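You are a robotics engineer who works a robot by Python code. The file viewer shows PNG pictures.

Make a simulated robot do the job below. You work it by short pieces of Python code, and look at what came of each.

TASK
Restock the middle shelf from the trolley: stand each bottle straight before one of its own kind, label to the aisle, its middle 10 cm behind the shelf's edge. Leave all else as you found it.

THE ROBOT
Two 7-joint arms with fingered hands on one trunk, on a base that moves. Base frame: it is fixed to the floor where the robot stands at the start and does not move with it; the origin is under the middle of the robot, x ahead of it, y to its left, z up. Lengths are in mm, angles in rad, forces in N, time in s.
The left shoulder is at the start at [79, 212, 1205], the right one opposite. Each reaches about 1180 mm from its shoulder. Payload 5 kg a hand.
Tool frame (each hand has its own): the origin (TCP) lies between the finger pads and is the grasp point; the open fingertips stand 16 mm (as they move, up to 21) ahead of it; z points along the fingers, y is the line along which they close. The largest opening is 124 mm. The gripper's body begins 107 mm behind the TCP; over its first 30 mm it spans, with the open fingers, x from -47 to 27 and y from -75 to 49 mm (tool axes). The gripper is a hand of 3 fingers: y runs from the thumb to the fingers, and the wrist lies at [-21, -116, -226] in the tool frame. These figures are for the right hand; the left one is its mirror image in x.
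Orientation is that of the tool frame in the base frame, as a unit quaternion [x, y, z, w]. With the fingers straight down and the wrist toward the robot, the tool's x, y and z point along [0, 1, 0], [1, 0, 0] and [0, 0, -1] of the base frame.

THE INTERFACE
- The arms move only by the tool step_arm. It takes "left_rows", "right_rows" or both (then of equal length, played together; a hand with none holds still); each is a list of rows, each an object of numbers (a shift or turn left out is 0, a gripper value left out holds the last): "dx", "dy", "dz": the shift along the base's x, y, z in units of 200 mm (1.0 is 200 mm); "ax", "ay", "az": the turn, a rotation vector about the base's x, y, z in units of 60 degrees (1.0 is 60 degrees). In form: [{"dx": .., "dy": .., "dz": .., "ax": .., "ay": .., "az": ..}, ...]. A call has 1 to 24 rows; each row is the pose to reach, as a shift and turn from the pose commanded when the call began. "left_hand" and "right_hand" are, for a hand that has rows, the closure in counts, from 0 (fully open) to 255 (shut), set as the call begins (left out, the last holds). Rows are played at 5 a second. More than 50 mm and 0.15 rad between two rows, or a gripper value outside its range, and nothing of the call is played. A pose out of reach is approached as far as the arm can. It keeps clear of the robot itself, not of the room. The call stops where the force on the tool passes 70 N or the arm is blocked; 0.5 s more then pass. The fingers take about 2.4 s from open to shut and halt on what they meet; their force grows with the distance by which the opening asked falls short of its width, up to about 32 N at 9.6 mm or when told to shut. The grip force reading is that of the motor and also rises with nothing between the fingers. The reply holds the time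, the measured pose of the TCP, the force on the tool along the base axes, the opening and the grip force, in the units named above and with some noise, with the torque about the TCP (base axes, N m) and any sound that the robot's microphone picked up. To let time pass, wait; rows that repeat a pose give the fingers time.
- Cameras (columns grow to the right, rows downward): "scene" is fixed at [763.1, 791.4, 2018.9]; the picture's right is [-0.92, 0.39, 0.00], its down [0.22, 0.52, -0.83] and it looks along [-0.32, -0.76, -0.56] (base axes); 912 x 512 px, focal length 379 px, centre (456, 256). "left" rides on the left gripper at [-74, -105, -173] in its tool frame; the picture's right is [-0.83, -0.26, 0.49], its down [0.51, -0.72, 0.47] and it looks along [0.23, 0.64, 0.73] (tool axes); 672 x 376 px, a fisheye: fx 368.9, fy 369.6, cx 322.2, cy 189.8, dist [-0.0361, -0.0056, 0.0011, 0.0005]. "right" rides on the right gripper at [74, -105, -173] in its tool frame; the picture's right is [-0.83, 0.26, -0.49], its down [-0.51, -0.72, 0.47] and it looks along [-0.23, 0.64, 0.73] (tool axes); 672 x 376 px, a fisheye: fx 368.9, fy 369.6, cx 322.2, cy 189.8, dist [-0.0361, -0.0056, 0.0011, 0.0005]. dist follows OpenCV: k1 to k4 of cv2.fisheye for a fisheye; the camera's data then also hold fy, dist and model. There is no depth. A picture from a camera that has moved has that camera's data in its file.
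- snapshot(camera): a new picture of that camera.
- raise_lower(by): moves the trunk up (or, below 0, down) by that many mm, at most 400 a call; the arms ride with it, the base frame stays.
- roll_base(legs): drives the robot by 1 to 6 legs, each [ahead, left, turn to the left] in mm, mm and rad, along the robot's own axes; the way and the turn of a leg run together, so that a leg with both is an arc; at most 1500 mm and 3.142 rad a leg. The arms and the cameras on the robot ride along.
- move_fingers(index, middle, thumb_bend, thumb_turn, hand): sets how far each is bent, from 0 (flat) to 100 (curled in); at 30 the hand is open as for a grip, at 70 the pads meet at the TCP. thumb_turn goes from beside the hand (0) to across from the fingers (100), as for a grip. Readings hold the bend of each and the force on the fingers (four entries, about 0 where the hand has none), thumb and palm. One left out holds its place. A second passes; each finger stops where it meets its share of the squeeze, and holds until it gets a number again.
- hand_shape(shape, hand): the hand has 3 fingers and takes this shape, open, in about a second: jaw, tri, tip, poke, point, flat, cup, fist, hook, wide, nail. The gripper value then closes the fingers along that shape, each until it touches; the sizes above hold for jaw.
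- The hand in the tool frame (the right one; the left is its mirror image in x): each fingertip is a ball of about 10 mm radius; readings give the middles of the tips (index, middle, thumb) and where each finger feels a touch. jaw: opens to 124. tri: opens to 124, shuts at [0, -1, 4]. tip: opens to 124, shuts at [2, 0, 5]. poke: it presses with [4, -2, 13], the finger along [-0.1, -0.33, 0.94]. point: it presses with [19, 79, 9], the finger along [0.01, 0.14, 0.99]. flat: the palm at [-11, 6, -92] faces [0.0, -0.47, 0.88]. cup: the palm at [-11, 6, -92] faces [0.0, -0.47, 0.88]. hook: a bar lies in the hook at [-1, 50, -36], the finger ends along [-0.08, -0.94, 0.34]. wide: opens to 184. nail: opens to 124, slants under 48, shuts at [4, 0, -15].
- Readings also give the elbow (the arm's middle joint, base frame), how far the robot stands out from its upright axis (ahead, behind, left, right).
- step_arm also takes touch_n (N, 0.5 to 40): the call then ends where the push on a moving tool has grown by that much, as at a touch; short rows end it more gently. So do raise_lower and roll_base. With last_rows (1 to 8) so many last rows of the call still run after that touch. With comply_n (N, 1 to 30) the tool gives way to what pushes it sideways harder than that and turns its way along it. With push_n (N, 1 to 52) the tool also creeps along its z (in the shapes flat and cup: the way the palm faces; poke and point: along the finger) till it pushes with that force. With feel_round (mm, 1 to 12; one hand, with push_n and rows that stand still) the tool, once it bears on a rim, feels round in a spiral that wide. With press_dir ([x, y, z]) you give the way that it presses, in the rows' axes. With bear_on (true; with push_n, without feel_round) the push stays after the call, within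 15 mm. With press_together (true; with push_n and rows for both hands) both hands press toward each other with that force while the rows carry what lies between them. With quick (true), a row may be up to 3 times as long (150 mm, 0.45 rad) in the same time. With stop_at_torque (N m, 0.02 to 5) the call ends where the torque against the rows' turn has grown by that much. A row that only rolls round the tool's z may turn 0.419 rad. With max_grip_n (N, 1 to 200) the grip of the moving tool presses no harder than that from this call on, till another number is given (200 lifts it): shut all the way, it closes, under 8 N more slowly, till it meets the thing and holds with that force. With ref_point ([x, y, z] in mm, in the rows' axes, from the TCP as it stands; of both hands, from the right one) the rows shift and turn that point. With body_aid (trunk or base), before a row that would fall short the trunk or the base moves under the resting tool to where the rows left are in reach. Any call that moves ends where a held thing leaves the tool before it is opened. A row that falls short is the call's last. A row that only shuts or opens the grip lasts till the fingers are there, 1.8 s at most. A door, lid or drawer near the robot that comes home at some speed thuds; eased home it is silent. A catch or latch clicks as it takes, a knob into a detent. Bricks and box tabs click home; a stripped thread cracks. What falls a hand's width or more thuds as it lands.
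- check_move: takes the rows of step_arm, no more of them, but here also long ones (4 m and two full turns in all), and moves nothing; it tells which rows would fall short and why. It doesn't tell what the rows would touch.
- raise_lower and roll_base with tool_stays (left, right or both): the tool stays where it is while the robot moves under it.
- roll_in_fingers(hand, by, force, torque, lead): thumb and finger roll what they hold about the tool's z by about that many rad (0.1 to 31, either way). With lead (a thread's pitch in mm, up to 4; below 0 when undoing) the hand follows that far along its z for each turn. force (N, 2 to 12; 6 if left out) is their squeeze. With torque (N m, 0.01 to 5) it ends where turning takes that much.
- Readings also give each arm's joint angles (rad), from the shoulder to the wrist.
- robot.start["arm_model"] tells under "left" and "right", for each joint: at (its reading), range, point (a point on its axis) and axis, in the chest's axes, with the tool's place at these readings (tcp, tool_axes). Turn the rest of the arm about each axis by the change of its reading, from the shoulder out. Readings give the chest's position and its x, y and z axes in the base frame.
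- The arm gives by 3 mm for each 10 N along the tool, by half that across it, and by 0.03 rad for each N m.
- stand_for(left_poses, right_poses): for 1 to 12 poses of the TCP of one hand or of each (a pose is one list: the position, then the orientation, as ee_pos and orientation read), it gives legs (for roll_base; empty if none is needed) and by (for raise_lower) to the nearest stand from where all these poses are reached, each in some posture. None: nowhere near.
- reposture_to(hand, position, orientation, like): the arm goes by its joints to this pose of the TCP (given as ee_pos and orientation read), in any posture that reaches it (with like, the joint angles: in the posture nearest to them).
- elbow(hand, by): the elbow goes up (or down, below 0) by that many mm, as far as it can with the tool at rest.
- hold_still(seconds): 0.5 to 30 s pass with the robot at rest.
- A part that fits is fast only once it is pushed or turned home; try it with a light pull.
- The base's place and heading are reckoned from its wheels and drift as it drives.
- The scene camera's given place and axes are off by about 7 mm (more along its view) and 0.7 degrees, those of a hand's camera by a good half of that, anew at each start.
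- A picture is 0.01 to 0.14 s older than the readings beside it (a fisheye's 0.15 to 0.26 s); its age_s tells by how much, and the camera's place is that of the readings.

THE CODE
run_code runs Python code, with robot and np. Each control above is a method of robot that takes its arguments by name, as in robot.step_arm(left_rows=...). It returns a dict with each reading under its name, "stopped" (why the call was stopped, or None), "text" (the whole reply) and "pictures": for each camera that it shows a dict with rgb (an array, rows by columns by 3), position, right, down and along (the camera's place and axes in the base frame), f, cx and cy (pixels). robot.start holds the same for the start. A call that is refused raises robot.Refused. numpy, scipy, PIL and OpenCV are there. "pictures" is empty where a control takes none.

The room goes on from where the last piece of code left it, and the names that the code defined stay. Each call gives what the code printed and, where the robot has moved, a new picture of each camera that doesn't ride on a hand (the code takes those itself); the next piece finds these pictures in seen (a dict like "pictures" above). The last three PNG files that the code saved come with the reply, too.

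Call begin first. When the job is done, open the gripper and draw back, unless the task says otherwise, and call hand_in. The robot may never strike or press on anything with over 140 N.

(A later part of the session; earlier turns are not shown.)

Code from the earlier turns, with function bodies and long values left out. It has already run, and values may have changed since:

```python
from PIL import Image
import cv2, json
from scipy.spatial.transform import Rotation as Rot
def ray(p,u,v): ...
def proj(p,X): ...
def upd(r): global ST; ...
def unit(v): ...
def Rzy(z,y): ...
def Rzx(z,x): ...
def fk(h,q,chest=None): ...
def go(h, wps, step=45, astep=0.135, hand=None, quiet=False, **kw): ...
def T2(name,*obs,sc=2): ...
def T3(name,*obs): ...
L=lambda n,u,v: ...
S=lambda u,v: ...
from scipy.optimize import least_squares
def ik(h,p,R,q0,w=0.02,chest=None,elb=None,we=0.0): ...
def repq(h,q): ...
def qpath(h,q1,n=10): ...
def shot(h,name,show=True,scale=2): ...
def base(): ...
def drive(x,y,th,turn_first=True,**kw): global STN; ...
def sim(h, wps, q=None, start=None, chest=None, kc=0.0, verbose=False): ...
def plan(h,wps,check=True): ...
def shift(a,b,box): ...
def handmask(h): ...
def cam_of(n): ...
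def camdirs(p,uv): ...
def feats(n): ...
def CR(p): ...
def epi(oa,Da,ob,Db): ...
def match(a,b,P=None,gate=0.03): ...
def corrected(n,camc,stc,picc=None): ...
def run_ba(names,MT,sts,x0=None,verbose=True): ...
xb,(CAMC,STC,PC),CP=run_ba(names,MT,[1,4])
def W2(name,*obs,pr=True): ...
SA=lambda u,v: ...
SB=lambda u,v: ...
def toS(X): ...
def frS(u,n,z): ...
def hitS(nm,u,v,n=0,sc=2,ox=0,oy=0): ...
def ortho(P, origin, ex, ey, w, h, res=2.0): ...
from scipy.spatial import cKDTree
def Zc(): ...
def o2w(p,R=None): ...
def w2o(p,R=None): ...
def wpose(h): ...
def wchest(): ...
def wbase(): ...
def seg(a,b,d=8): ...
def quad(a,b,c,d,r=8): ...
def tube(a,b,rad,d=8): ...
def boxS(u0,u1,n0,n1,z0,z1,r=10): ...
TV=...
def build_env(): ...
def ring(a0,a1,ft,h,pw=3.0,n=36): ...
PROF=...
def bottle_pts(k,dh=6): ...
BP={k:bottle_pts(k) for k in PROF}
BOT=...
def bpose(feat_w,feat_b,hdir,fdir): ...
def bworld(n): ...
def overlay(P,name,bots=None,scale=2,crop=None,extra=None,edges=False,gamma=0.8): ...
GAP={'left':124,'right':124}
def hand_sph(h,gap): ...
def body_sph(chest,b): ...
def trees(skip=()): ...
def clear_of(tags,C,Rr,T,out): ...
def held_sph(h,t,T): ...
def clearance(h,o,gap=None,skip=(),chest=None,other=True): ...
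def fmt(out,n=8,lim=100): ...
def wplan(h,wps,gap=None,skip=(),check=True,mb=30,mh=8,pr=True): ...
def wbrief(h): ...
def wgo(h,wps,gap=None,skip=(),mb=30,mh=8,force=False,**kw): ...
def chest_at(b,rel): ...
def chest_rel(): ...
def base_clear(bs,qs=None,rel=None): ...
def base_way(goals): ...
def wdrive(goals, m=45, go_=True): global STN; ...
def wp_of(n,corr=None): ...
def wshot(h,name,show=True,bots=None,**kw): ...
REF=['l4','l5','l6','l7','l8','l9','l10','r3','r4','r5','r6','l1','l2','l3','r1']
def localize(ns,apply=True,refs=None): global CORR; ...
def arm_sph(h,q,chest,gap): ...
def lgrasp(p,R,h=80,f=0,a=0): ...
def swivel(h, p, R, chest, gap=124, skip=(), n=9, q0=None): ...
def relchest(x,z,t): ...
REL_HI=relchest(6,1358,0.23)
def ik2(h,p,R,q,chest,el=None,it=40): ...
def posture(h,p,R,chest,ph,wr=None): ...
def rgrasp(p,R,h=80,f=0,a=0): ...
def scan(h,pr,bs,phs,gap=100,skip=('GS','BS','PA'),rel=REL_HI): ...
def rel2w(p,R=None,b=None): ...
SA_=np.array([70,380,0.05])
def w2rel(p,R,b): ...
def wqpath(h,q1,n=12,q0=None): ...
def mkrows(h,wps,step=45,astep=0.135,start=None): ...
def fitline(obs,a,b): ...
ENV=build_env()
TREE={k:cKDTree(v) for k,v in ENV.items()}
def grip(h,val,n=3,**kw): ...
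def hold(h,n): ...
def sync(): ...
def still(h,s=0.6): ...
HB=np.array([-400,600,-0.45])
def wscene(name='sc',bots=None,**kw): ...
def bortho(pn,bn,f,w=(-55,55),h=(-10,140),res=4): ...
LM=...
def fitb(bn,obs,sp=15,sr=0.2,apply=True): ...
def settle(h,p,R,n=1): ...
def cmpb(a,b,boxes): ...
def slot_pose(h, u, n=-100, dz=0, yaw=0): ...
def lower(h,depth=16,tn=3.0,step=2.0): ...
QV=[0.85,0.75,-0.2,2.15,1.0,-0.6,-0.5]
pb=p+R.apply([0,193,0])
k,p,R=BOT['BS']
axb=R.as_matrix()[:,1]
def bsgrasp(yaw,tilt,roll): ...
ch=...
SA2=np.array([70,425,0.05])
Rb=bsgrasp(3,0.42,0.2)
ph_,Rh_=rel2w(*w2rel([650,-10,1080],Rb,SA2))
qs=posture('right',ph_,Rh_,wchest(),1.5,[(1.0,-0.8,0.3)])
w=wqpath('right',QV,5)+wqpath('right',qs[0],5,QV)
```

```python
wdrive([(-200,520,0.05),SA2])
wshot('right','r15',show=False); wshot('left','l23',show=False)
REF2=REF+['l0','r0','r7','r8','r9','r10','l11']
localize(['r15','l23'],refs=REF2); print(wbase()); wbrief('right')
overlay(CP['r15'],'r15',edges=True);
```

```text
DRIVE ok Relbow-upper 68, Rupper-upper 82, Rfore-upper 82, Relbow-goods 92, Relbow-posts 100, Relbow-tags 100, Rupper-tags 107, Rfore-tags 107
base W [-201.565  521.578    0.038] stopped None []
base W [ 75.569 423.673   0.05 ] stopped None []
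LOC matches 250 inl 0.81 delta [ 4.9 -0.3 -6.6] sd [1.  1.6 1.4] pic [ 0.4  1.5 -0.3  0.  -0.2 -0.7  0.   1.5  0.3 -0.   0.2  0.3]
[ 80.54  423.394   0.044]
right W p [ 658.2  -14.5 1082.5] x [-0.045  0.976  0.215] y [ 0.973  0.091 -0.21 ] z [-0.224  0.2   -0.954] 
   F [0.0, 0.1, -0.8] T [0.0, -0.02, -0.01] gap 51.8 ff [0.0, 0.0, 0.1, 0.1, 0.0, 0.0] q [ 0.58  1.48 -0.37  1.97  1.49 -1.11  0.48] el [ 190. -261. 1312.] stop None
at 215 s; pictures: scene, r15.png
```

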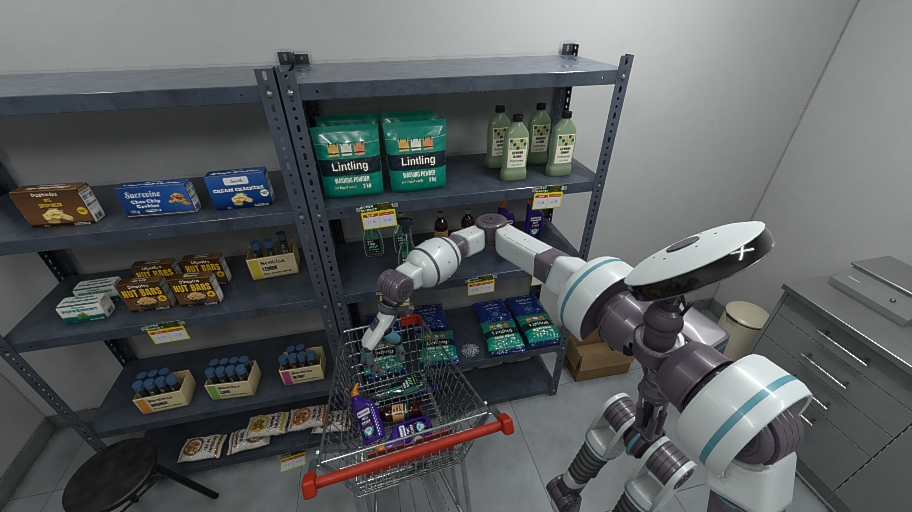

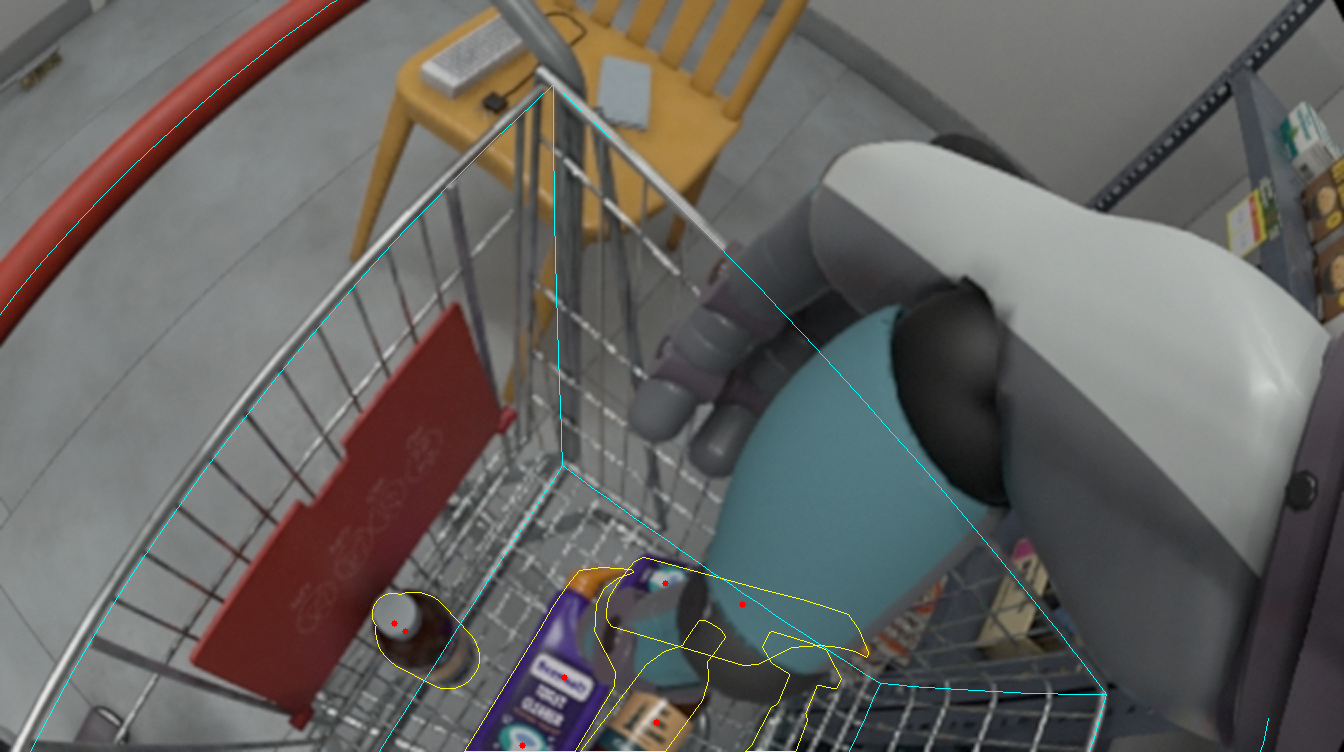

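```python
k,p,R=BOT['BS']; Mb=Rb.as_matrix(); pb=p+R.apply([0,193,0])+Mb[:,0]*2-Mb[:,2]*3
wplan('right',[(pb-Mb[:,2]*80,Rb),(pb,Rb)],skip=('BS',))
wgo('right',[(pb-Mb[:,2]*80,Rb)],step=30); wshot('right','r16');
wplan('right',[(pb,Rb)]);
```

```text
PLAN right ok q [ 0.34  1.14 -0.62  1.87  0.92 -0.8   0.64] err 0 el [ 191. -212. 1138.] | fing-seat 10, fing-tr_back 12, fore-tr_near 32, thumb-seat 34, thumb-tr_back 36, cam-tr_back 41, palm-seat 52, palm-tr_back 57 | every row is in reach
PLAN right ok q [ 0.4   1.23 -0.57  1.94  1.04 -0.87  0.62] err 0 el [ 198. -230. 1180.] | fing-seat 39, fing-tr_back 43, fing-BS 59, thumb-BS 61, thumb-seat 63, elbow-upper 66, thumb-tr_back 67, fore-upper 81 | every row is in reach
["right joints allow a turn about the tool's z of: [2.443, -3.316]"]
right W p [631.6  57.6 832.8] x [-0.045  0.976  0.215] y [ 0.973  0.091 -0.21 ] z [-0.224  0.2   -0.954] 
   F [0.1, -0.1, -0.2] T [0.0, -0.01, 0.0] gap 51.8 ff [0.0, 0.1, 0.0, 0.0, 0.0, 0.0] q [ 0.39  1.22 -0.56  1.93  1.04 -0.88  0.61] el [ 197. -225. 1175.] stop None
PLAN right ok q [ 0.33  1.13 -0.6   1.87  0.92 -0.81  0.63] err 0 el [ 189. -211. 1135.] | fing-seat 10, thumb-BS 11, fing-BS 11, fing-tr_back 12, fore-tr_near 31, thumb-seat 34, thumb-tr_back 36, cam-tr_back 41 | every row is in reach
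at 221 s; pictures: scene, r16.png
```

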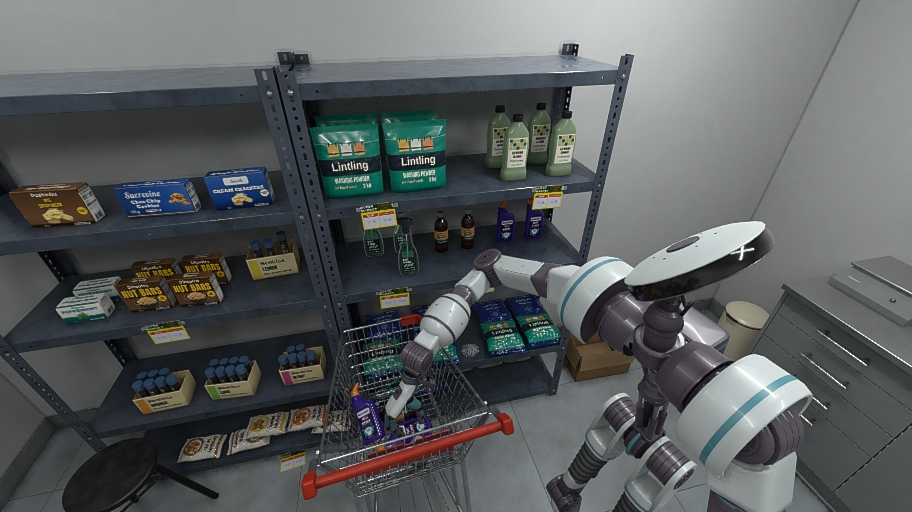

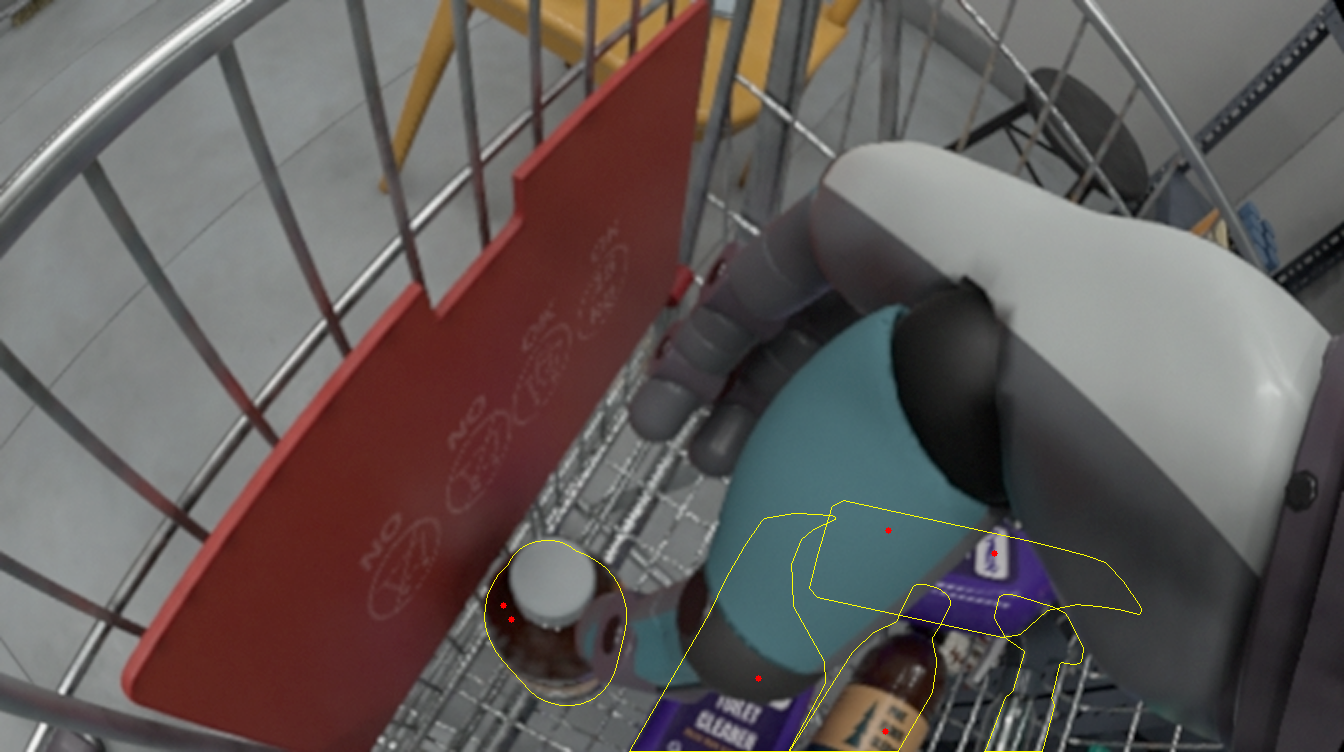

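```python
print(W2('cap top',('r16',552,578),('r15',396,611),('r11',429,290),('r8',477,266)))
wgo('right',[(pb-Mb[:,2]*45,Rb)],step=20)
upd(robot.elbow(hand='right',by=45)); wbrief('right')
wgo('right',[(pb,Rb)],step=10,touch_n=4,mh=5); settle('right',pb,Rb); wshot('right','r17')
grip('right',255,n=6); wshot('right','r18');
```

```text
cap top [614.8  73.6 765.1] [0.3 1.9 1.5 1. ]
[614.794  73.629 765.071]
PLAN right ok q [ 0.36  1.18 -0.58  1.91  0.98 -0.85  0.62] err 0 el [ 194. -222. 1159.] | fing-seat 27, fing-BS 29, thumb-BS 30, fing-tr_back 30, thumb-seat 51, thumb-tr_back 53, cam-tr_back 61, palm-seat 69 | every row is in reach
["right joints allow a turn about the tool's z of: [2.443, -3.316]"]
right W p [625.5  63.4 800.5] x [-0.045  0.976  0.215] y [ 0.973  0.091 -0.21 ] z [-0.224  0.2   -0.954] 
   F [0.5, 0.2, 0.3] T [0.02, 0.0, -0.01] gap 51.8 ff [0.0, 0.1, 0.1, 0.0, 0.0, 0.0] q [ 0.36  1.18 -0.57  1.91  0.99 -0.85  0.61] el [ 192. -221. 1160.] stop None
right W p [625.4  63.4 800.4] x [-0.045  0.976  0.215] y [ 0.973  0.091 -0.21 ] z [-0.224  0.2   -0.954] 
   F [-0.5, -0.3, -0.1] T [-0.01, 0.0, -0.01] gap 51.8 ff [0.2, 0.1, 0.0, 0.0, 0.1, 0.1] q [ 0.61  1.27 -0.9   1.91  1.   -0.74  0.72] el [ 217. -231. 1205.] stop None
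PLAN right ok q [ 0.56  1.22 -0.92  1.87  0.92 -0.7   0.75] err 0 el [ 220. -226. 1180.] | fing-seat 10, thumb-BS 11, fing-BS 11, fing-tr_back 12, thumb-seat 34, thumb-tr_back 36, cam-tr_back 41, fore-tr_near 46 | every row is in reach
["right joints allow a turn about the tool's z of: [2.443, -3.316]"]
right W p [615.6  75.  755.5] x [-0.046  0.974  0.223] y [ 0.975  0.093 -0.204] z [-0.219  0.208 -0.953] 
   F [0.0, -0.2, 0.0] T [-0.02, -0.01, 0.01] gap 51.8 ff [0.0, 0.0, 0.0, 0.1, 0.0, 0.0] q [ 0.56  1.22 -0.92  1.87  0.93 -0.69  0.74] el [ 222. -225. 1179.] stop None
["right joints allow a turn about the tool's z of: [2.443, -3.316]"]
right gap 22.8 gf 22.1 ff [11.4, 12.6, 0.1, 0.0, 19.8, 0.0] F [0.4, -1.0, 0.7] T [-0.04, -0.13, 0.0] tips [[8.6, 19.6, 4.4], [-15.3, 21.1, 4.3], [-0.1, -21.3, 3.4]] stop None
at 234 s; pictures: scene, r17.png, r18.png
```

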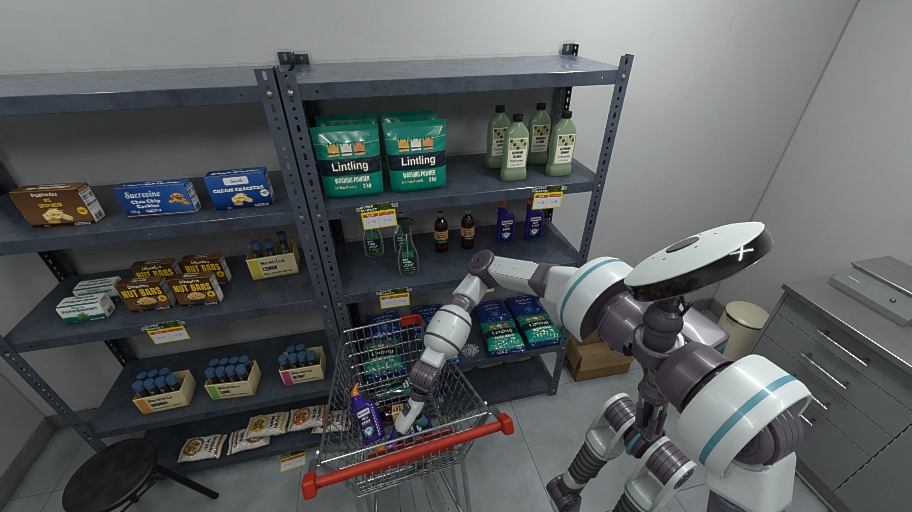

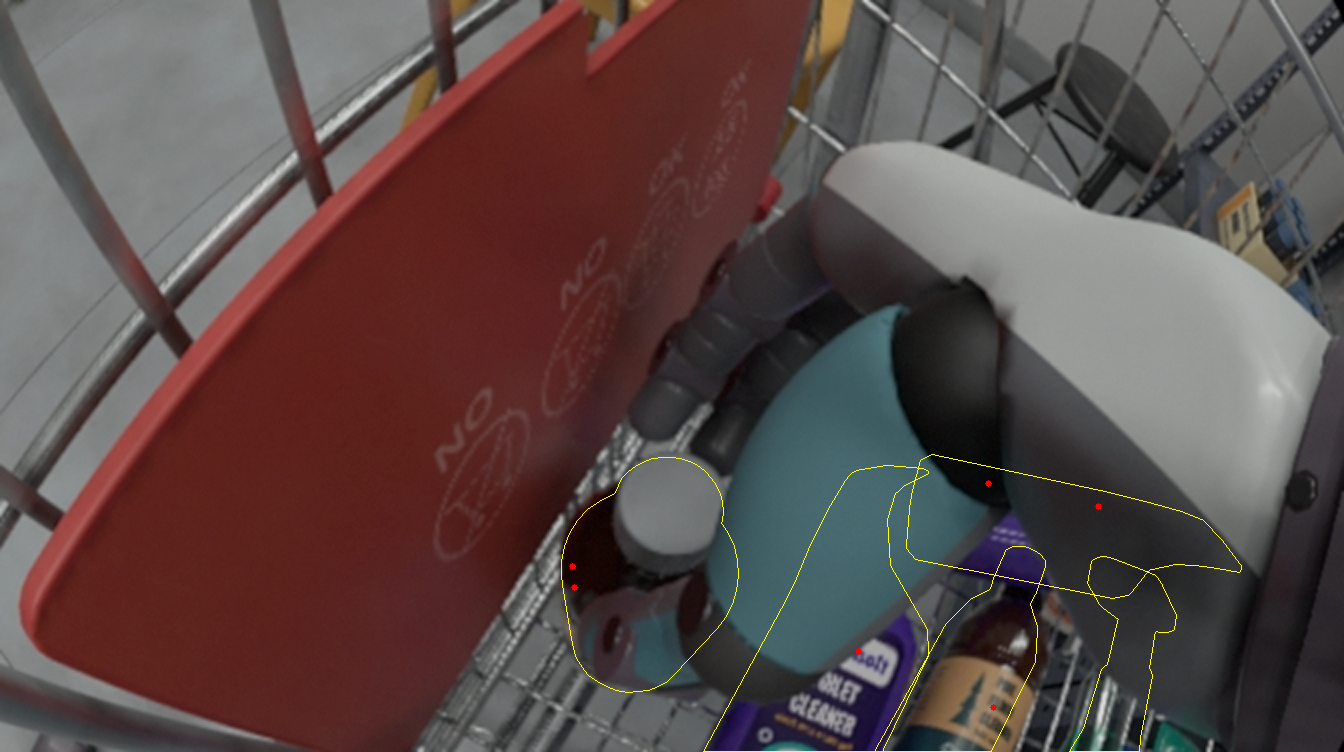

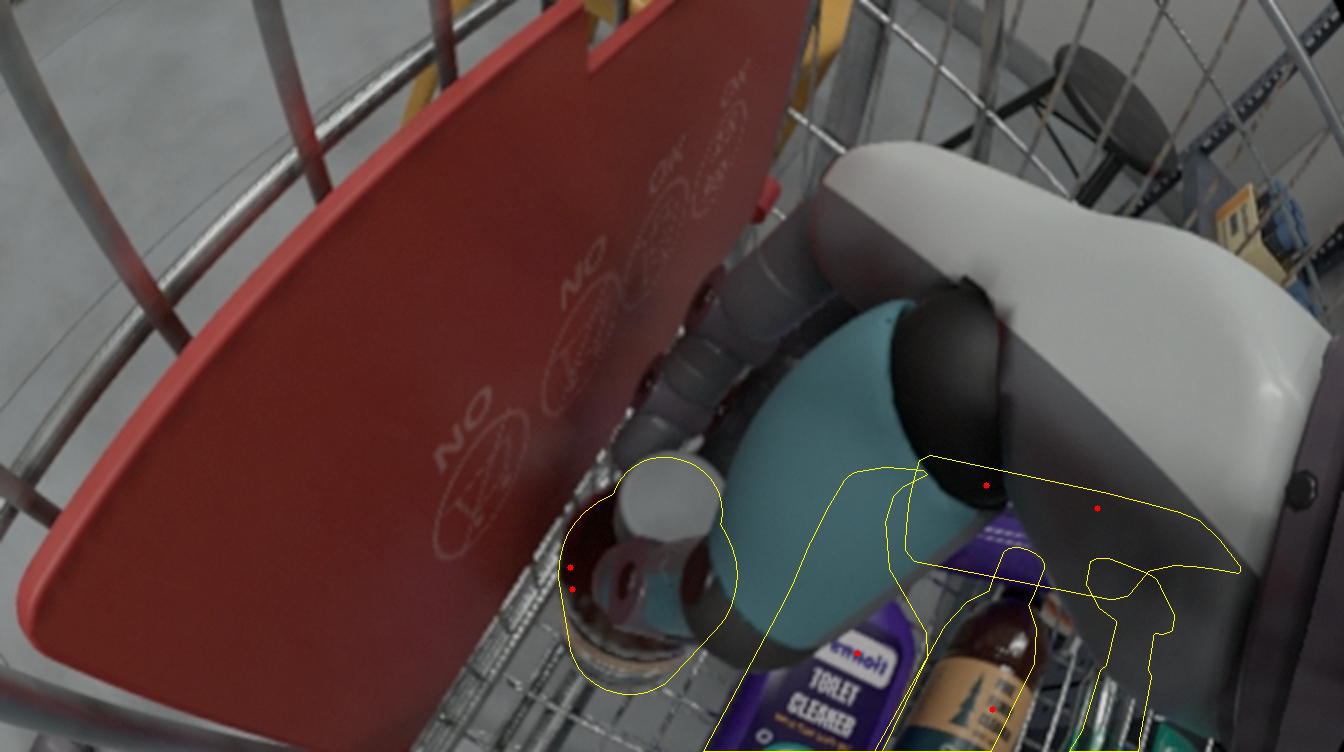

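```python
grip('right',255,n=5); hold('right','BS')
p,R=wpose('right')
wgo('right',[(p+[3,-12,40],R)],step=7,mh=-15); still('right'); sync(); wshot('right','r19');
```

```text
right gap 21.4 gf 26.6 ff [21.8, 18.0, 0.1, 0.1, 28.6, 0.1] F [0.4, -0.6, -0.3] T [-0.07, -0.14, -0.01] tips [[7.9, 19.0, 4.5], [-15.3, 21.1, 4.3], [1.4, -21.2, 2.8]] stop None
PLAN right ok q [ 0.58  1.28 -0.9   1.92  0.98 -0.72  0.73] err 0 el [ 215. -237. 1208.] | held-tr_back 15, held-seat 16, held-PB 20, fing-seat 23, fing-tr_back 26, held-tr_floor 38, thumb-seat 40, thumb-tr_back 43 | every row is in reach
["right joints allow a turn about the tool's z of: [2.443, -3.316]"]
right W p [618.   62.6 796.5] x [-0.043  0.975  0.216] y [ 0.973  0.09  -0.211] z [-0.226  0.201 -0.953] 
   F [-0.4, 0.2, -4.7] T [0.03, -0.02, 0.02] gap 21.8 ff [22.5, 15.5, 0.0, 0.0, 27.3, 0.1] q [ 0.58  1.28 -0.89  1.92  0.99 -0.73  0.73] el [ 215. -234. 1208.] stop None
right mean F [0.1, 0.2, -4.8] T [0.08, 0.02, -0.02] gap 21.7 ff [22.6, 15.2, 0.0, 0.1, 27.3, 0.0]
at 240 s; pictures: scene, r19.png
```

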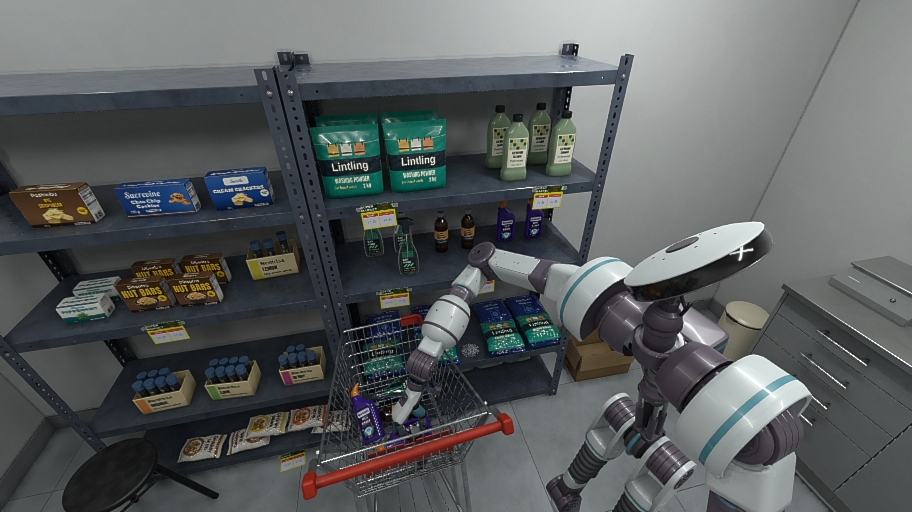

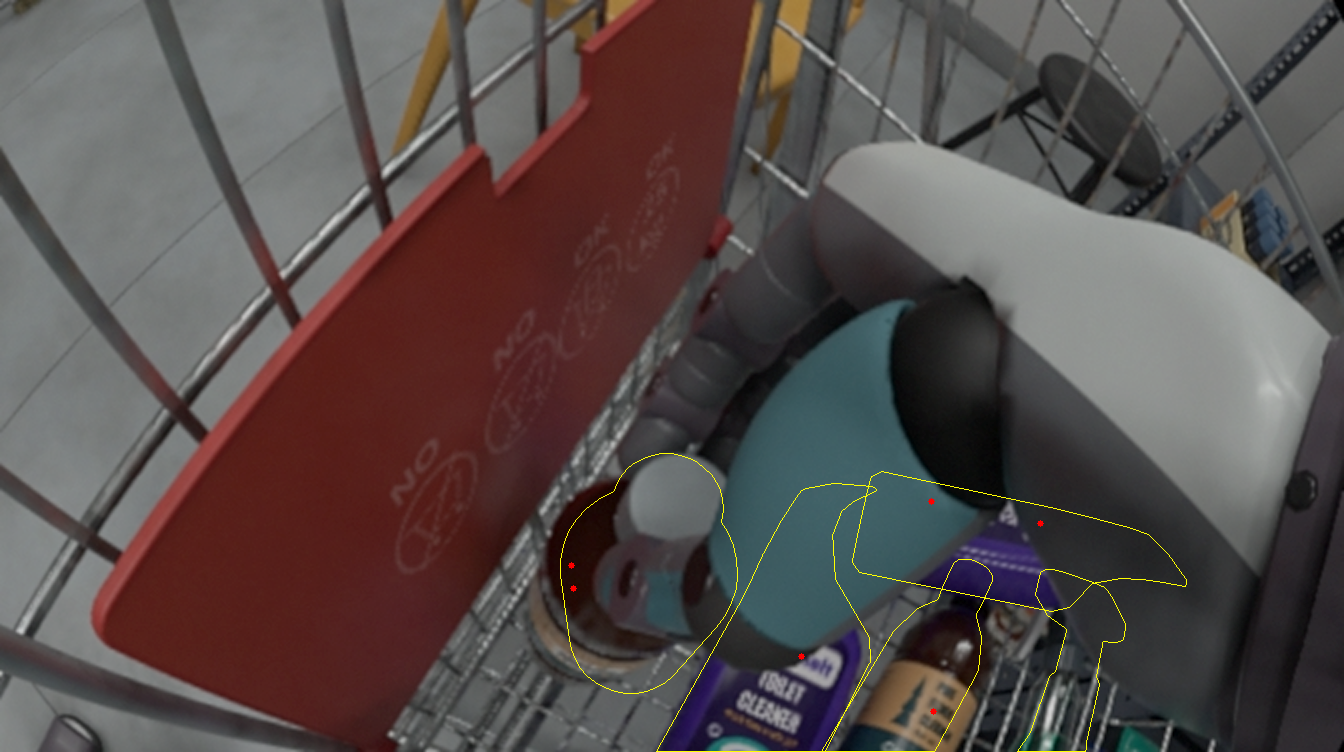

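```python
k,p,R=BOT['BS']; cap=p+R.apply([0,195,0]); BOT['BS']=('B',*bpose(cap,(0,195,0),(0,0.04,1),(0,1,0))); hold('right','BS')
p,R=wpose('right')
wgo('right',[([635,15,900],R),([690,-10,1050],R)],step=18,mh=0); still('right')
upd(robot.elbow(hand='right',by=-70)); wbrief('right')
wgo('right',[([700,0,1200],R)],step=18); still('right'); sync()
wdrive([(-250,520,0.03),HB],go_=False)
```

```text
PLAN right ok q [ 0.87  1.41 -0.69  1.9   1.45 -1.09  0.47] err 0 el [ 220. -255. 1291.] | held-tr_back 8, held-seat 20, held-PB 45, fing-seat 46, fing-tr_back 49, thumb-seat 63, thumb-tr_back 66, held-tr_floor 75 | every row is in reach
["right joints allow a turn about the tool's z of: [2.793, -3.142]"]
right W p [ 689.7  -10.2 1051.3] x [-0.046  0.976  0.212] y [ 0.972  0.093 -0.215] z [-0.23   0.197 -0.953] 
   F [0.2, 0.2, -5.2] T [0.05, -0.07, -0.01] gap 21.8 ff [20.2, 15.6, 0.1, 0.0, 27.4, 0.0] q [ 0.88  1.42 -0.7   1.9   1.45 -1.09  0.47] el [ 218. -255. 1292.] stop None
right mean F [-0.3, 0.0, -4.5] T [0.08, -0.01, 0.01] gap 21.8 ff [20.0, 15.9, 0.0, 0.0, 27.5, 0.0]
right W p [ 690.8   -9.7 1051.6] x [-0.044  0.977  0.211] y [ 0.973  0.09  -0.212] z [-0.226  0.196 -0.954] 
   F [0.0, -0.8, -4.7] T [0.08, -0.07, 0.01] gap 22.2 ff [20.3, 16.6, 0.1, 0.0, 28.1, 0.0] q [ 0.56  1.28 -0.27  1.9   1.35 -1.25  0.44] el [ 218. -239. 1227.] stop None
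PLAN right ok q [ 0.91  1.24 -0.31  1.88  1.43 -1.55  0.49] err 0 el [ 270. -232. 1247.] |  | every row is in reach
["right joints allow a turn about the tool's z of: [2.793, -1.92]"]
right W p [ 699.5   -0.1 1198. ] x [-0.043  0.975  0.219] y [ 0.971  0.093 -0.219] z [-0.234  0.203 -0.951] 
   F [-1.1, 0.2, -5.2] T [0.03, -0.02, -0.02] gap 22.2 ff [19.6, 16.4, 0.1, 0.1, 28.0, 0.0] q [ 0.9   1.22 -0.28  1.88  1.42 -1.57  0.49] el [ 272. -227. 1240.] stop None
right mean F [0.0, 0.5, -5.1] T [0.06, -0.02, -0.01] gap 22.2 ff [18.6, 17.3, 0.0, 0.1, 27.9, 0.1]
DRIVE ok held-tr_near 57, held-handle 78, held-tr_back 91, Relbow-posts 108, Relbow-upper 118, Rupper-posts 124, Rfore-posts 124, Relbow-tags 125
at 251 s; pictures: scene
```

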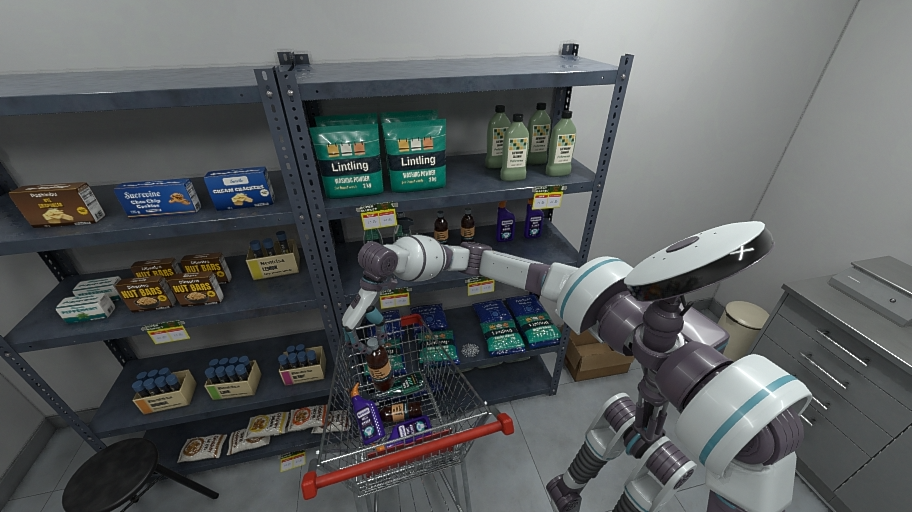

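```python
wdrive([(-250,520,0.03),HB]); sync()
p,R=wpose('right'); pr,_=rel2w([630,-60,1170],R); Rr=Rot.from_rotvec([0,0,np.radians(25)])*R
wgo('right',[(pr,Rr)],step=25,astep=0.07); sync()
k,p,R=BOT['BS']; print(p,R.as_matrix().T)
pgl,Rgl=lgrasp(p,R,80); fl=R.as_matrix()[:,2]
Rv=Rot.from_rotvec([0,0,-0.45])*Rgl
wgo('left',[(pgl+fl*170+[90,0,30],Rv)]); wshot('left','l24',bots=['BS'])
wgo('left',[(pgl+fl*130,Rgl)]); sync(); wshot('left','l25',bots=['BS']);
wscene('s4',['BS'],scale=5,crop=(540,320,640,420));
```

```text
DRIVE ok held-tr_near 57, held-handle 78, held-tr_back 91, Relbow-posts 108, Relbow-upper 118, Rupper-posts 124, Rfore-posts 124, Relbow-tags 125
base W [-252.605  516.826    0.036] stopped None []
base W [-399.878  600.424   -0.444] stopped None []
PLAN right ok q [ 1.36  0.66 -0.88  1.94  1.26 -1.6   0.68] err 0 el [-256.   -7. 1205.] |  | every row is in reach
["right joints allow a turn about the tool's z of: [2.793, -3.316]"]
right W p [ 144.8  277.6 1169.6] x [0.013 0.977 0.214] y [ 0.976  0.035 -0.216] z [-0.219  0.212 -0.953] 
   F [0.4, -0.7, -5.1] T [0.0, -0.04, -0.02] gap 21.1 ff [15.5, 15.1, 0.0, 0.0, 26.4, 0.1] q [ 1.24  0.57 -0.71  1.93  1.17 -1.73  0.63] el [-241.   25. 1156.] stop None
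[144.127 269.03  974.264] [[-0.998  0.06   0.004]
 [ 0.006  0.041  0.999]
 [ 0.059  0.997 -0.041]]
PLAN left ok q [ 0.95  1.09 -1.17  1.82  0.35  0.39  2.34] err 0 el [  56. 1070. 1175.] |  | every row is in reach
["left joints allow a turn about the tool's z of: [6.283, -0.349]"]
left W p [ 245.   441.2 1077.5] x [-0.023 -0.036 -0.999] y [ 0.874 -0.487 -0.002] z [-0.486 -0.873  0.043] 
   F [0.5, 0.4, 0.2] T [0.02, 0.0, 0.04] gap 117.0 ff [0.0, 0.1, 0.0, 0.0, 0.0, 0.0] q [ 0.74  1.02 -0.89  1.82 -0.06  0.38  2.68] el [  27. 1067. 1132.] stop None
PLAN left ok q [ 0.16  0.61 -0.41  2.17 -0.05 -0.22  2.17] err 0 el [-163. 1016.  954.] |  | every row is in reach
["left joints allow a turn about the tool's z of: [6.283, -3.316]"]
left W p [ 150.1  401.3 1049.4] x [-0.007 -0.042 -0.999] y [ 0.998 -0.055 -0.005] z [-0.055 -0.998  0.042] 
   F [0.0, -0.1, 0.1] T [-0.01, 0.02, 0.02] gap 117.0 ff [0.1, 0.0, 0.1, 0.0, 0.0, 0.0] q [ 0.18  0.65 -0.45  2.18 -0.24 -0.24  2.38] el [-151. 1028.  962.] stop None
at 271 s; pictures: scene, l24.png, l25.png, s4.png
```

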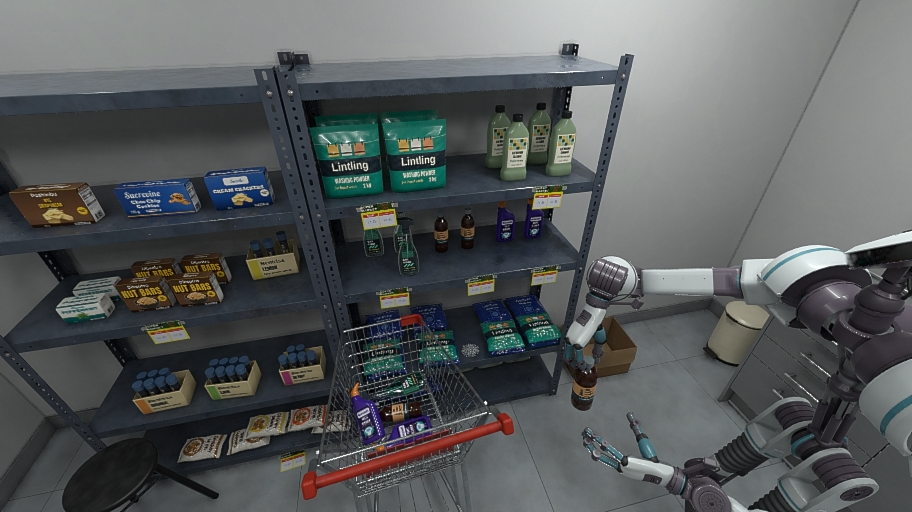

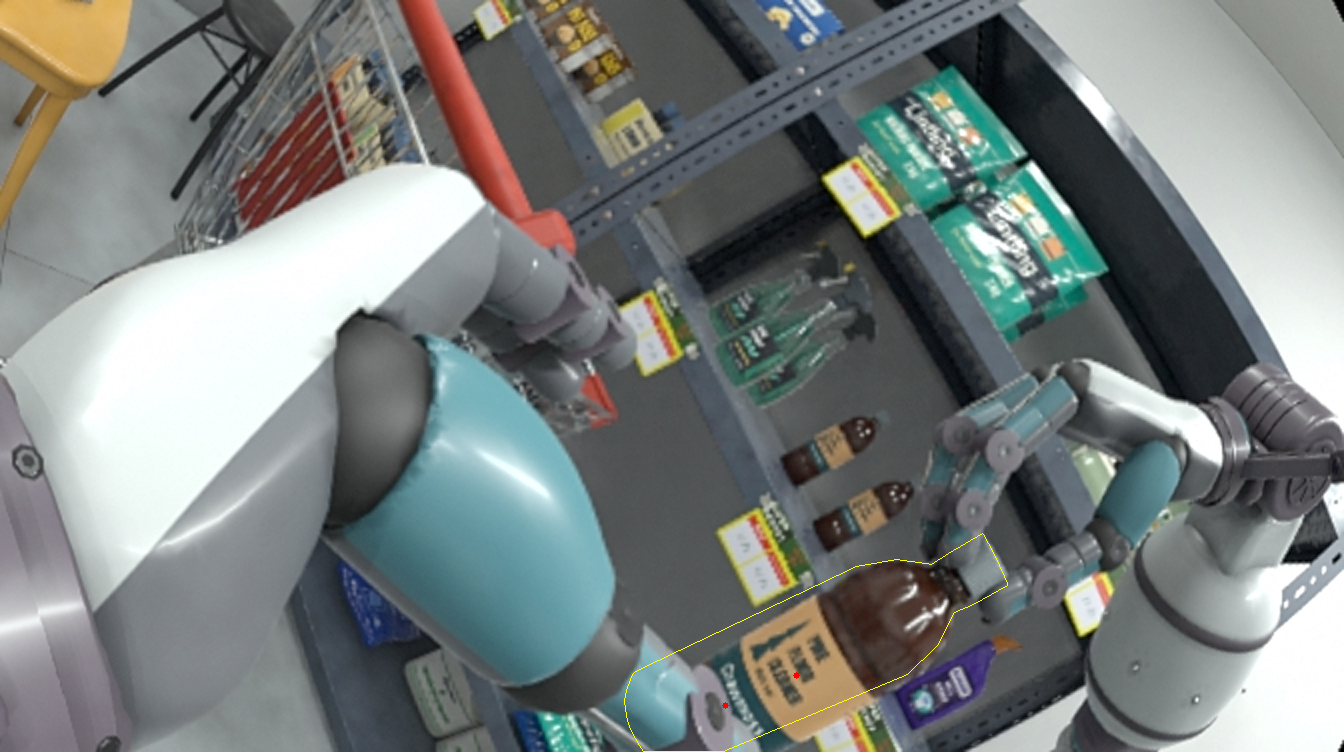

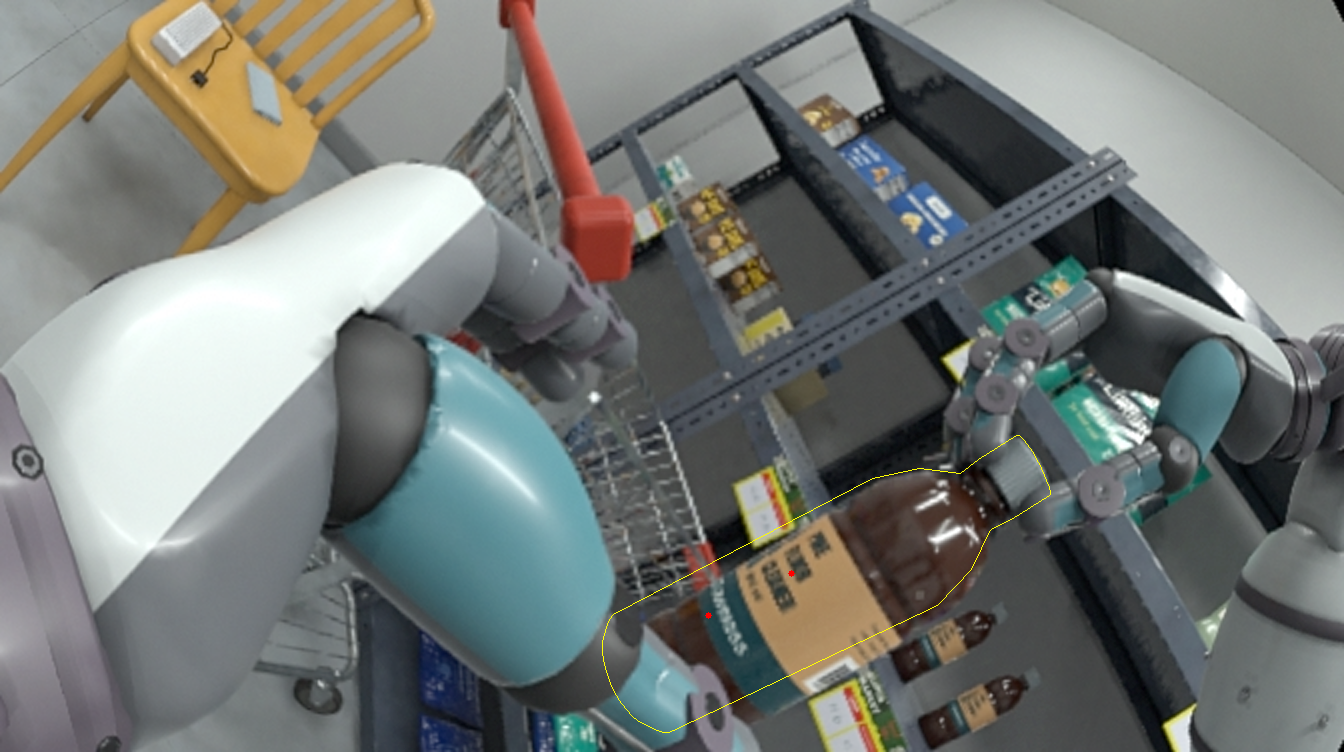

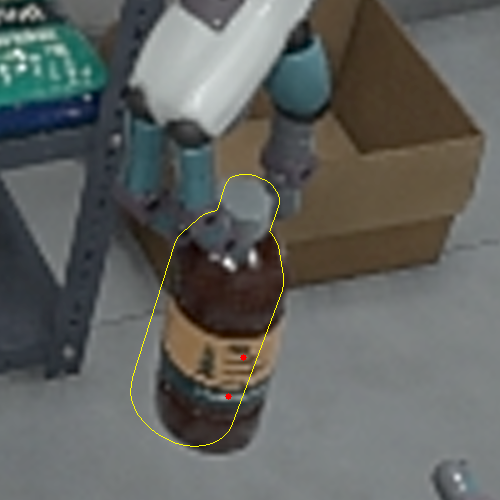

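```python
def fitcyl(bn,sil,obs=(),sp=15,sr=0.2,rad=31.5,syaw=0.001):
    k,p0,R0=BOT[bn]; c=np.array([0,100,0.])
    def PR(x): R=R0*Rot.from_rotvec(x[3:]); return p0+R0.apply(c+x[:3])-R.apply(c),R
    def uvof(t,i): 
        sc,ox,oy=t[i+2:] if len(t)>i+2 else (2,0,0); return (t[i]+.5)/sc-.5+ox,(t[i+1]+.5)/sc-.5+oy
    def f(x):
        p,R=PR(x); r=[]; ax=R.as_matrix()[:,1]
        for t in sil:
            o,D=ray(CP[t[0]],*uvof(t,1)); r.append((abs((o-p)@unit(np.cross(ax,D)))-rad)*370/np.linalg.norm(o-p-ax*100))
        for t in obs:
            X=LM[k][t[1]] if isinstance(t[1],str) else t[1]; r+=list(proj(CP[t[0]],p+R.apply(X))-uvof(t,2))
        return np.r_[r,x[:3]/sp,x[3:]/[sr,syaw,sr]]
    s=least_squares(f,np.zeros(6),x_scale=[1,1,1,.01,.01,.01]); sd=np.sqrt(np.diag(np.linalg.inv(s.jac.T@s.jac)))
    print('fit',bn,'shift',s.x[:3].round(1),'rot deg',np.degrees(s.x[3:]).round(1),'sd',sd[:3].round(1),np.degrees(sd[3:]).round(1),'res',s.fun[:-6].round(1))
    p,R=PR(s.x); BOT[bn]=(k,p,R); print('   base',p.round(1),'up',R.as_matrix()[:,1].round(3),'label',R.as_matrix()[:,2].round(3))
def unwrap(pn,bn,res=4,rad=31.5):
    k,p,R=BOT[bn]; th=np.radians(np.arange(-100,100,0.45)); hh=np.arange(130,30,-1/res); A,B=np.meshgrid(th,hh)
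    X=R.apply(np.c_[rad*np.sin(A.ravel()),B.ravel(),rad*np.cos(A.ravel())])+p; P=CP[pn]; uv=proj(P,X).astype(np.float32)
    im=cv2.remap(P['rgb'],uv[:,0].reshape(A.shape),uv[:,1].reshape(A.shape),cv2.INTER_CUBIC); im=(255*(im/255.)**0.7).astype(np.uint8).copy()
    nr=R.apply(np.c_[np.sin(A.ravel()),0*A.ravel(),np.cos(A.ravel())]); vis=((P['position']-X)*nr).sum(1).reshape(A.shape)>0; im[~vis]=0
    for t in range(-80,100,20):
        x=int((t+100)/0.45); cv2.line(im,(x,im.shape[0]-10),(x,im.shape[0]),(255,255,0),1); cv2.putText(im,str(t),(x-10,im.shape[0]-12),0,0.35,(255,255,0),1)
    for t in range(40,130,20): cv2.putText(im,str(t),(2,int((130-t)*res)+4),0,0.35,(255,255,0),1)
    cv2.line(im,(222,0),(222,im.shape[0]),(255,0,0),1)
    return im
fitcyl('BS',[('l25',830,516),('l25',735,571),('l25',660,612),('l25',903,647),('l25',806,695),('l25',755,720),('l24',815,598),('l24',741,637),('l24',868,704),('l24',790,739)],
  [('l25','cap',1018,476),('l24','cap',983,570)])
Image.fromarray(np.concatenate([np.concatenate([unwrap('l9','B1'),unwrap('l9','B2'),unwrap('l5','B1')],1),np.concatenate([unwrap('l24','BS'),unwrap('l25','BS'),unwrap('l19','B1')],1)],0)).save('u.png')
overlay(CP['l25'],'l25',['BS']);
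```

```text
fit BS shift [7.  1.7 0. ] rot deg [ 1.  -0.   2.7] sd [0.3 0.7 1. ] [1.2 0.1 0.4] res [ 0.1  1.   1.5  3.5  1.1  0.9  0.6  0.7  0.2 -0.9  0.8  1.2  0.1  0.1]
   base [133.3 267.1 977. ] up [0.051 0.055 0.997] label [ 0.059  0.997 -0.058]
at 271 s; pictures: u.png, l25.png
```

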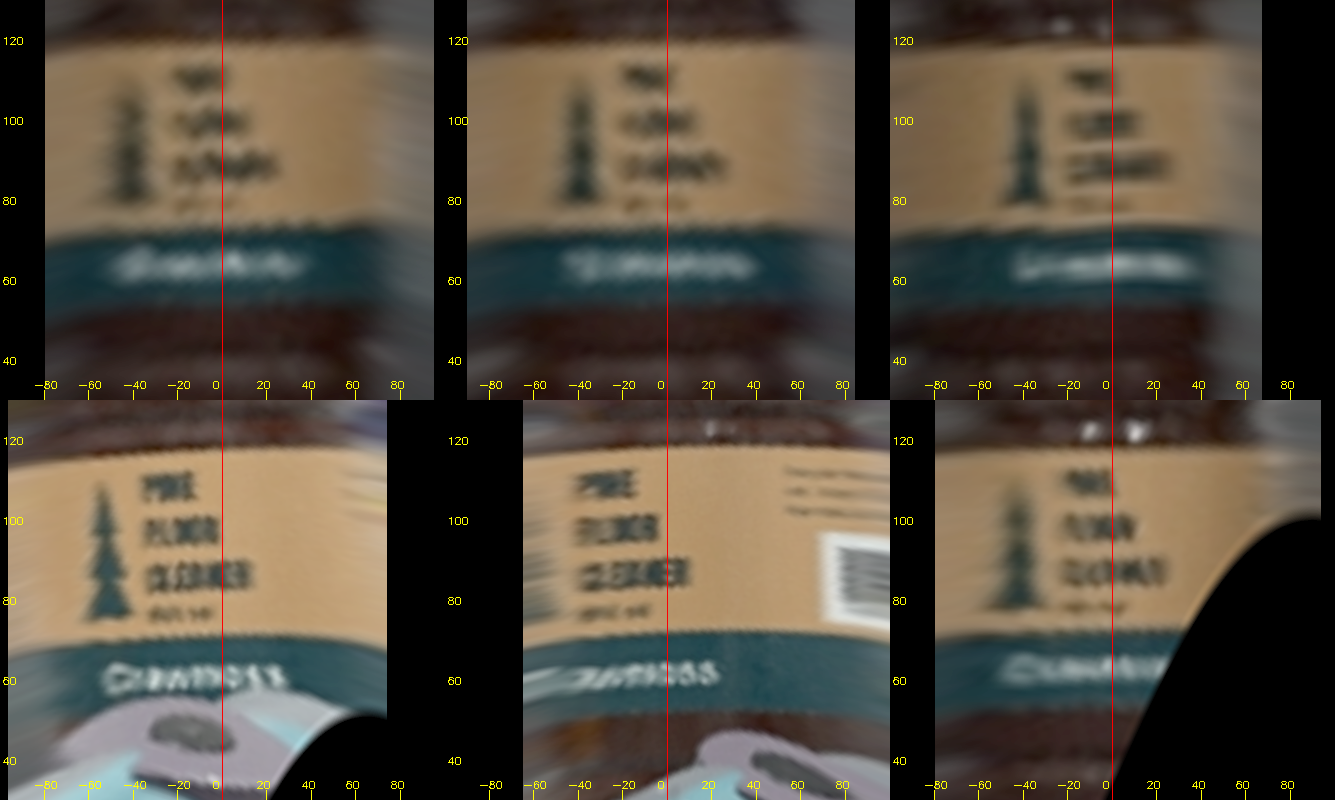

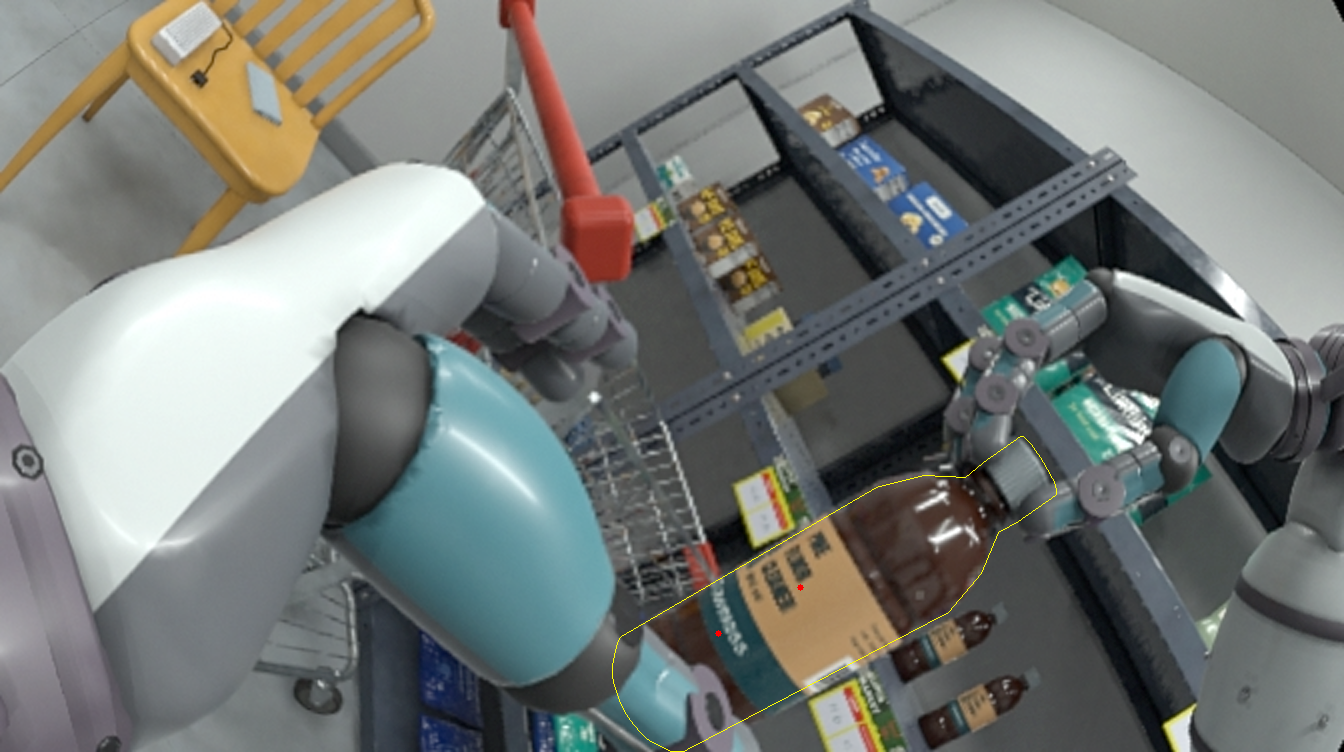

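```python
PROF['B']=(2.0,[(0,-27,27,27),(6,-32.5,32.5,32.5),(140,-32.5,32.5,32.5),(160,-27,27,27),(175,-14,14,14),(185,-15,15,15),(205,-15,15,15)]); BP['B']=bottle_pts('B')
k,p,R=BOT['BS']; R=R*Rot.from_rotvec([0,np.radians(-13),0]); BOT['BS']=(k,p,R); hold('right','BS')
pgl,Rgl=lgrasp(p,R,82,2); fl=R.as_matrix()[:,2]
grip('left',25,n=2)
wgo('left',[(pgl+fl*80,Rgl)]); wshot('left','l26',bots=['BS']); wgo('left',[(pgl,Rgl)],touch_n=4,step=20)
settle('left',pgl,Rgl); wshot('left','l27',bots=['BS'])
```

```text
left gap 114.0 gf 0.1 ff [0.0, 0.0, 0.1, 0.1, 0.1, 0.1] F [-0.7, 0.6, 0.0] T [-0.05, 0.04, -0.03] tips [[-7.5, 66.2, 5.0], [15.6, 65.6, 4.9], [0.2, -67.1, 4.1]] stop None
PLAN left ok q [ 0.47  0.76 -0.7   2.03  0.02 -0.08  2.35] err 0 el [ -45. 1012. 1006.] | thumb-held2 60, fing-held2 61 | every row is in reach
["left joints allow a turn about the tool's z of: [6.283, -3.142]"]
left W p [ 161.   349.5 1053.2] x [-0.055 -0.057 -0.997] y [ 0.958 -0.286 -0.036] z [-0.283 -0.957  0.07 ] 
   F [-0.3, -0.6, 0.0] T [-0.01, 0.01, -0.02] gap 114.0 ff [0.0, 0.0, 0.0, 0.1, 0.0, 0.1] q [ 0.48  0.76 -0.71  2.02 -0.05 -0.08  2.43] el [ -43. 1011. 1005.] stop None
PLAN left ok q [ 0.54  0.61 -0.77  2.   -0.   -0.19  2.29] err 0 el [-38. 942. 973.] | thumb-held2 23, fing-held2 27, palm-held2 56, fing-otherarm 82 | every row is in reach
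["left joints allow a turn about the tool's z of: [6.283, -3.142]"]
left W p [ 136.7  273.4 1057.5] x [-0.055 -0.057 -0.997] y [ 0.958 -0.286 -0.036] z [-0.283 -0.957  0.07 ] 
   F [-0.2, 0.2, -0.8] T [0.01, 0.0, -0.04] gap 114.0 ff [0.0, 0.0, 0.0, 0.0, 0.0, 0.0] q [ 0.55  0.62 -0.78  2.   -0.06 -0.18  2.36] el [-33. 944. 975.] stop None
["left joints allow a turn about the tool's z of: [6.283, -3.142]"]
at 282 s; pictures: scene, l26.png, l27.png
```

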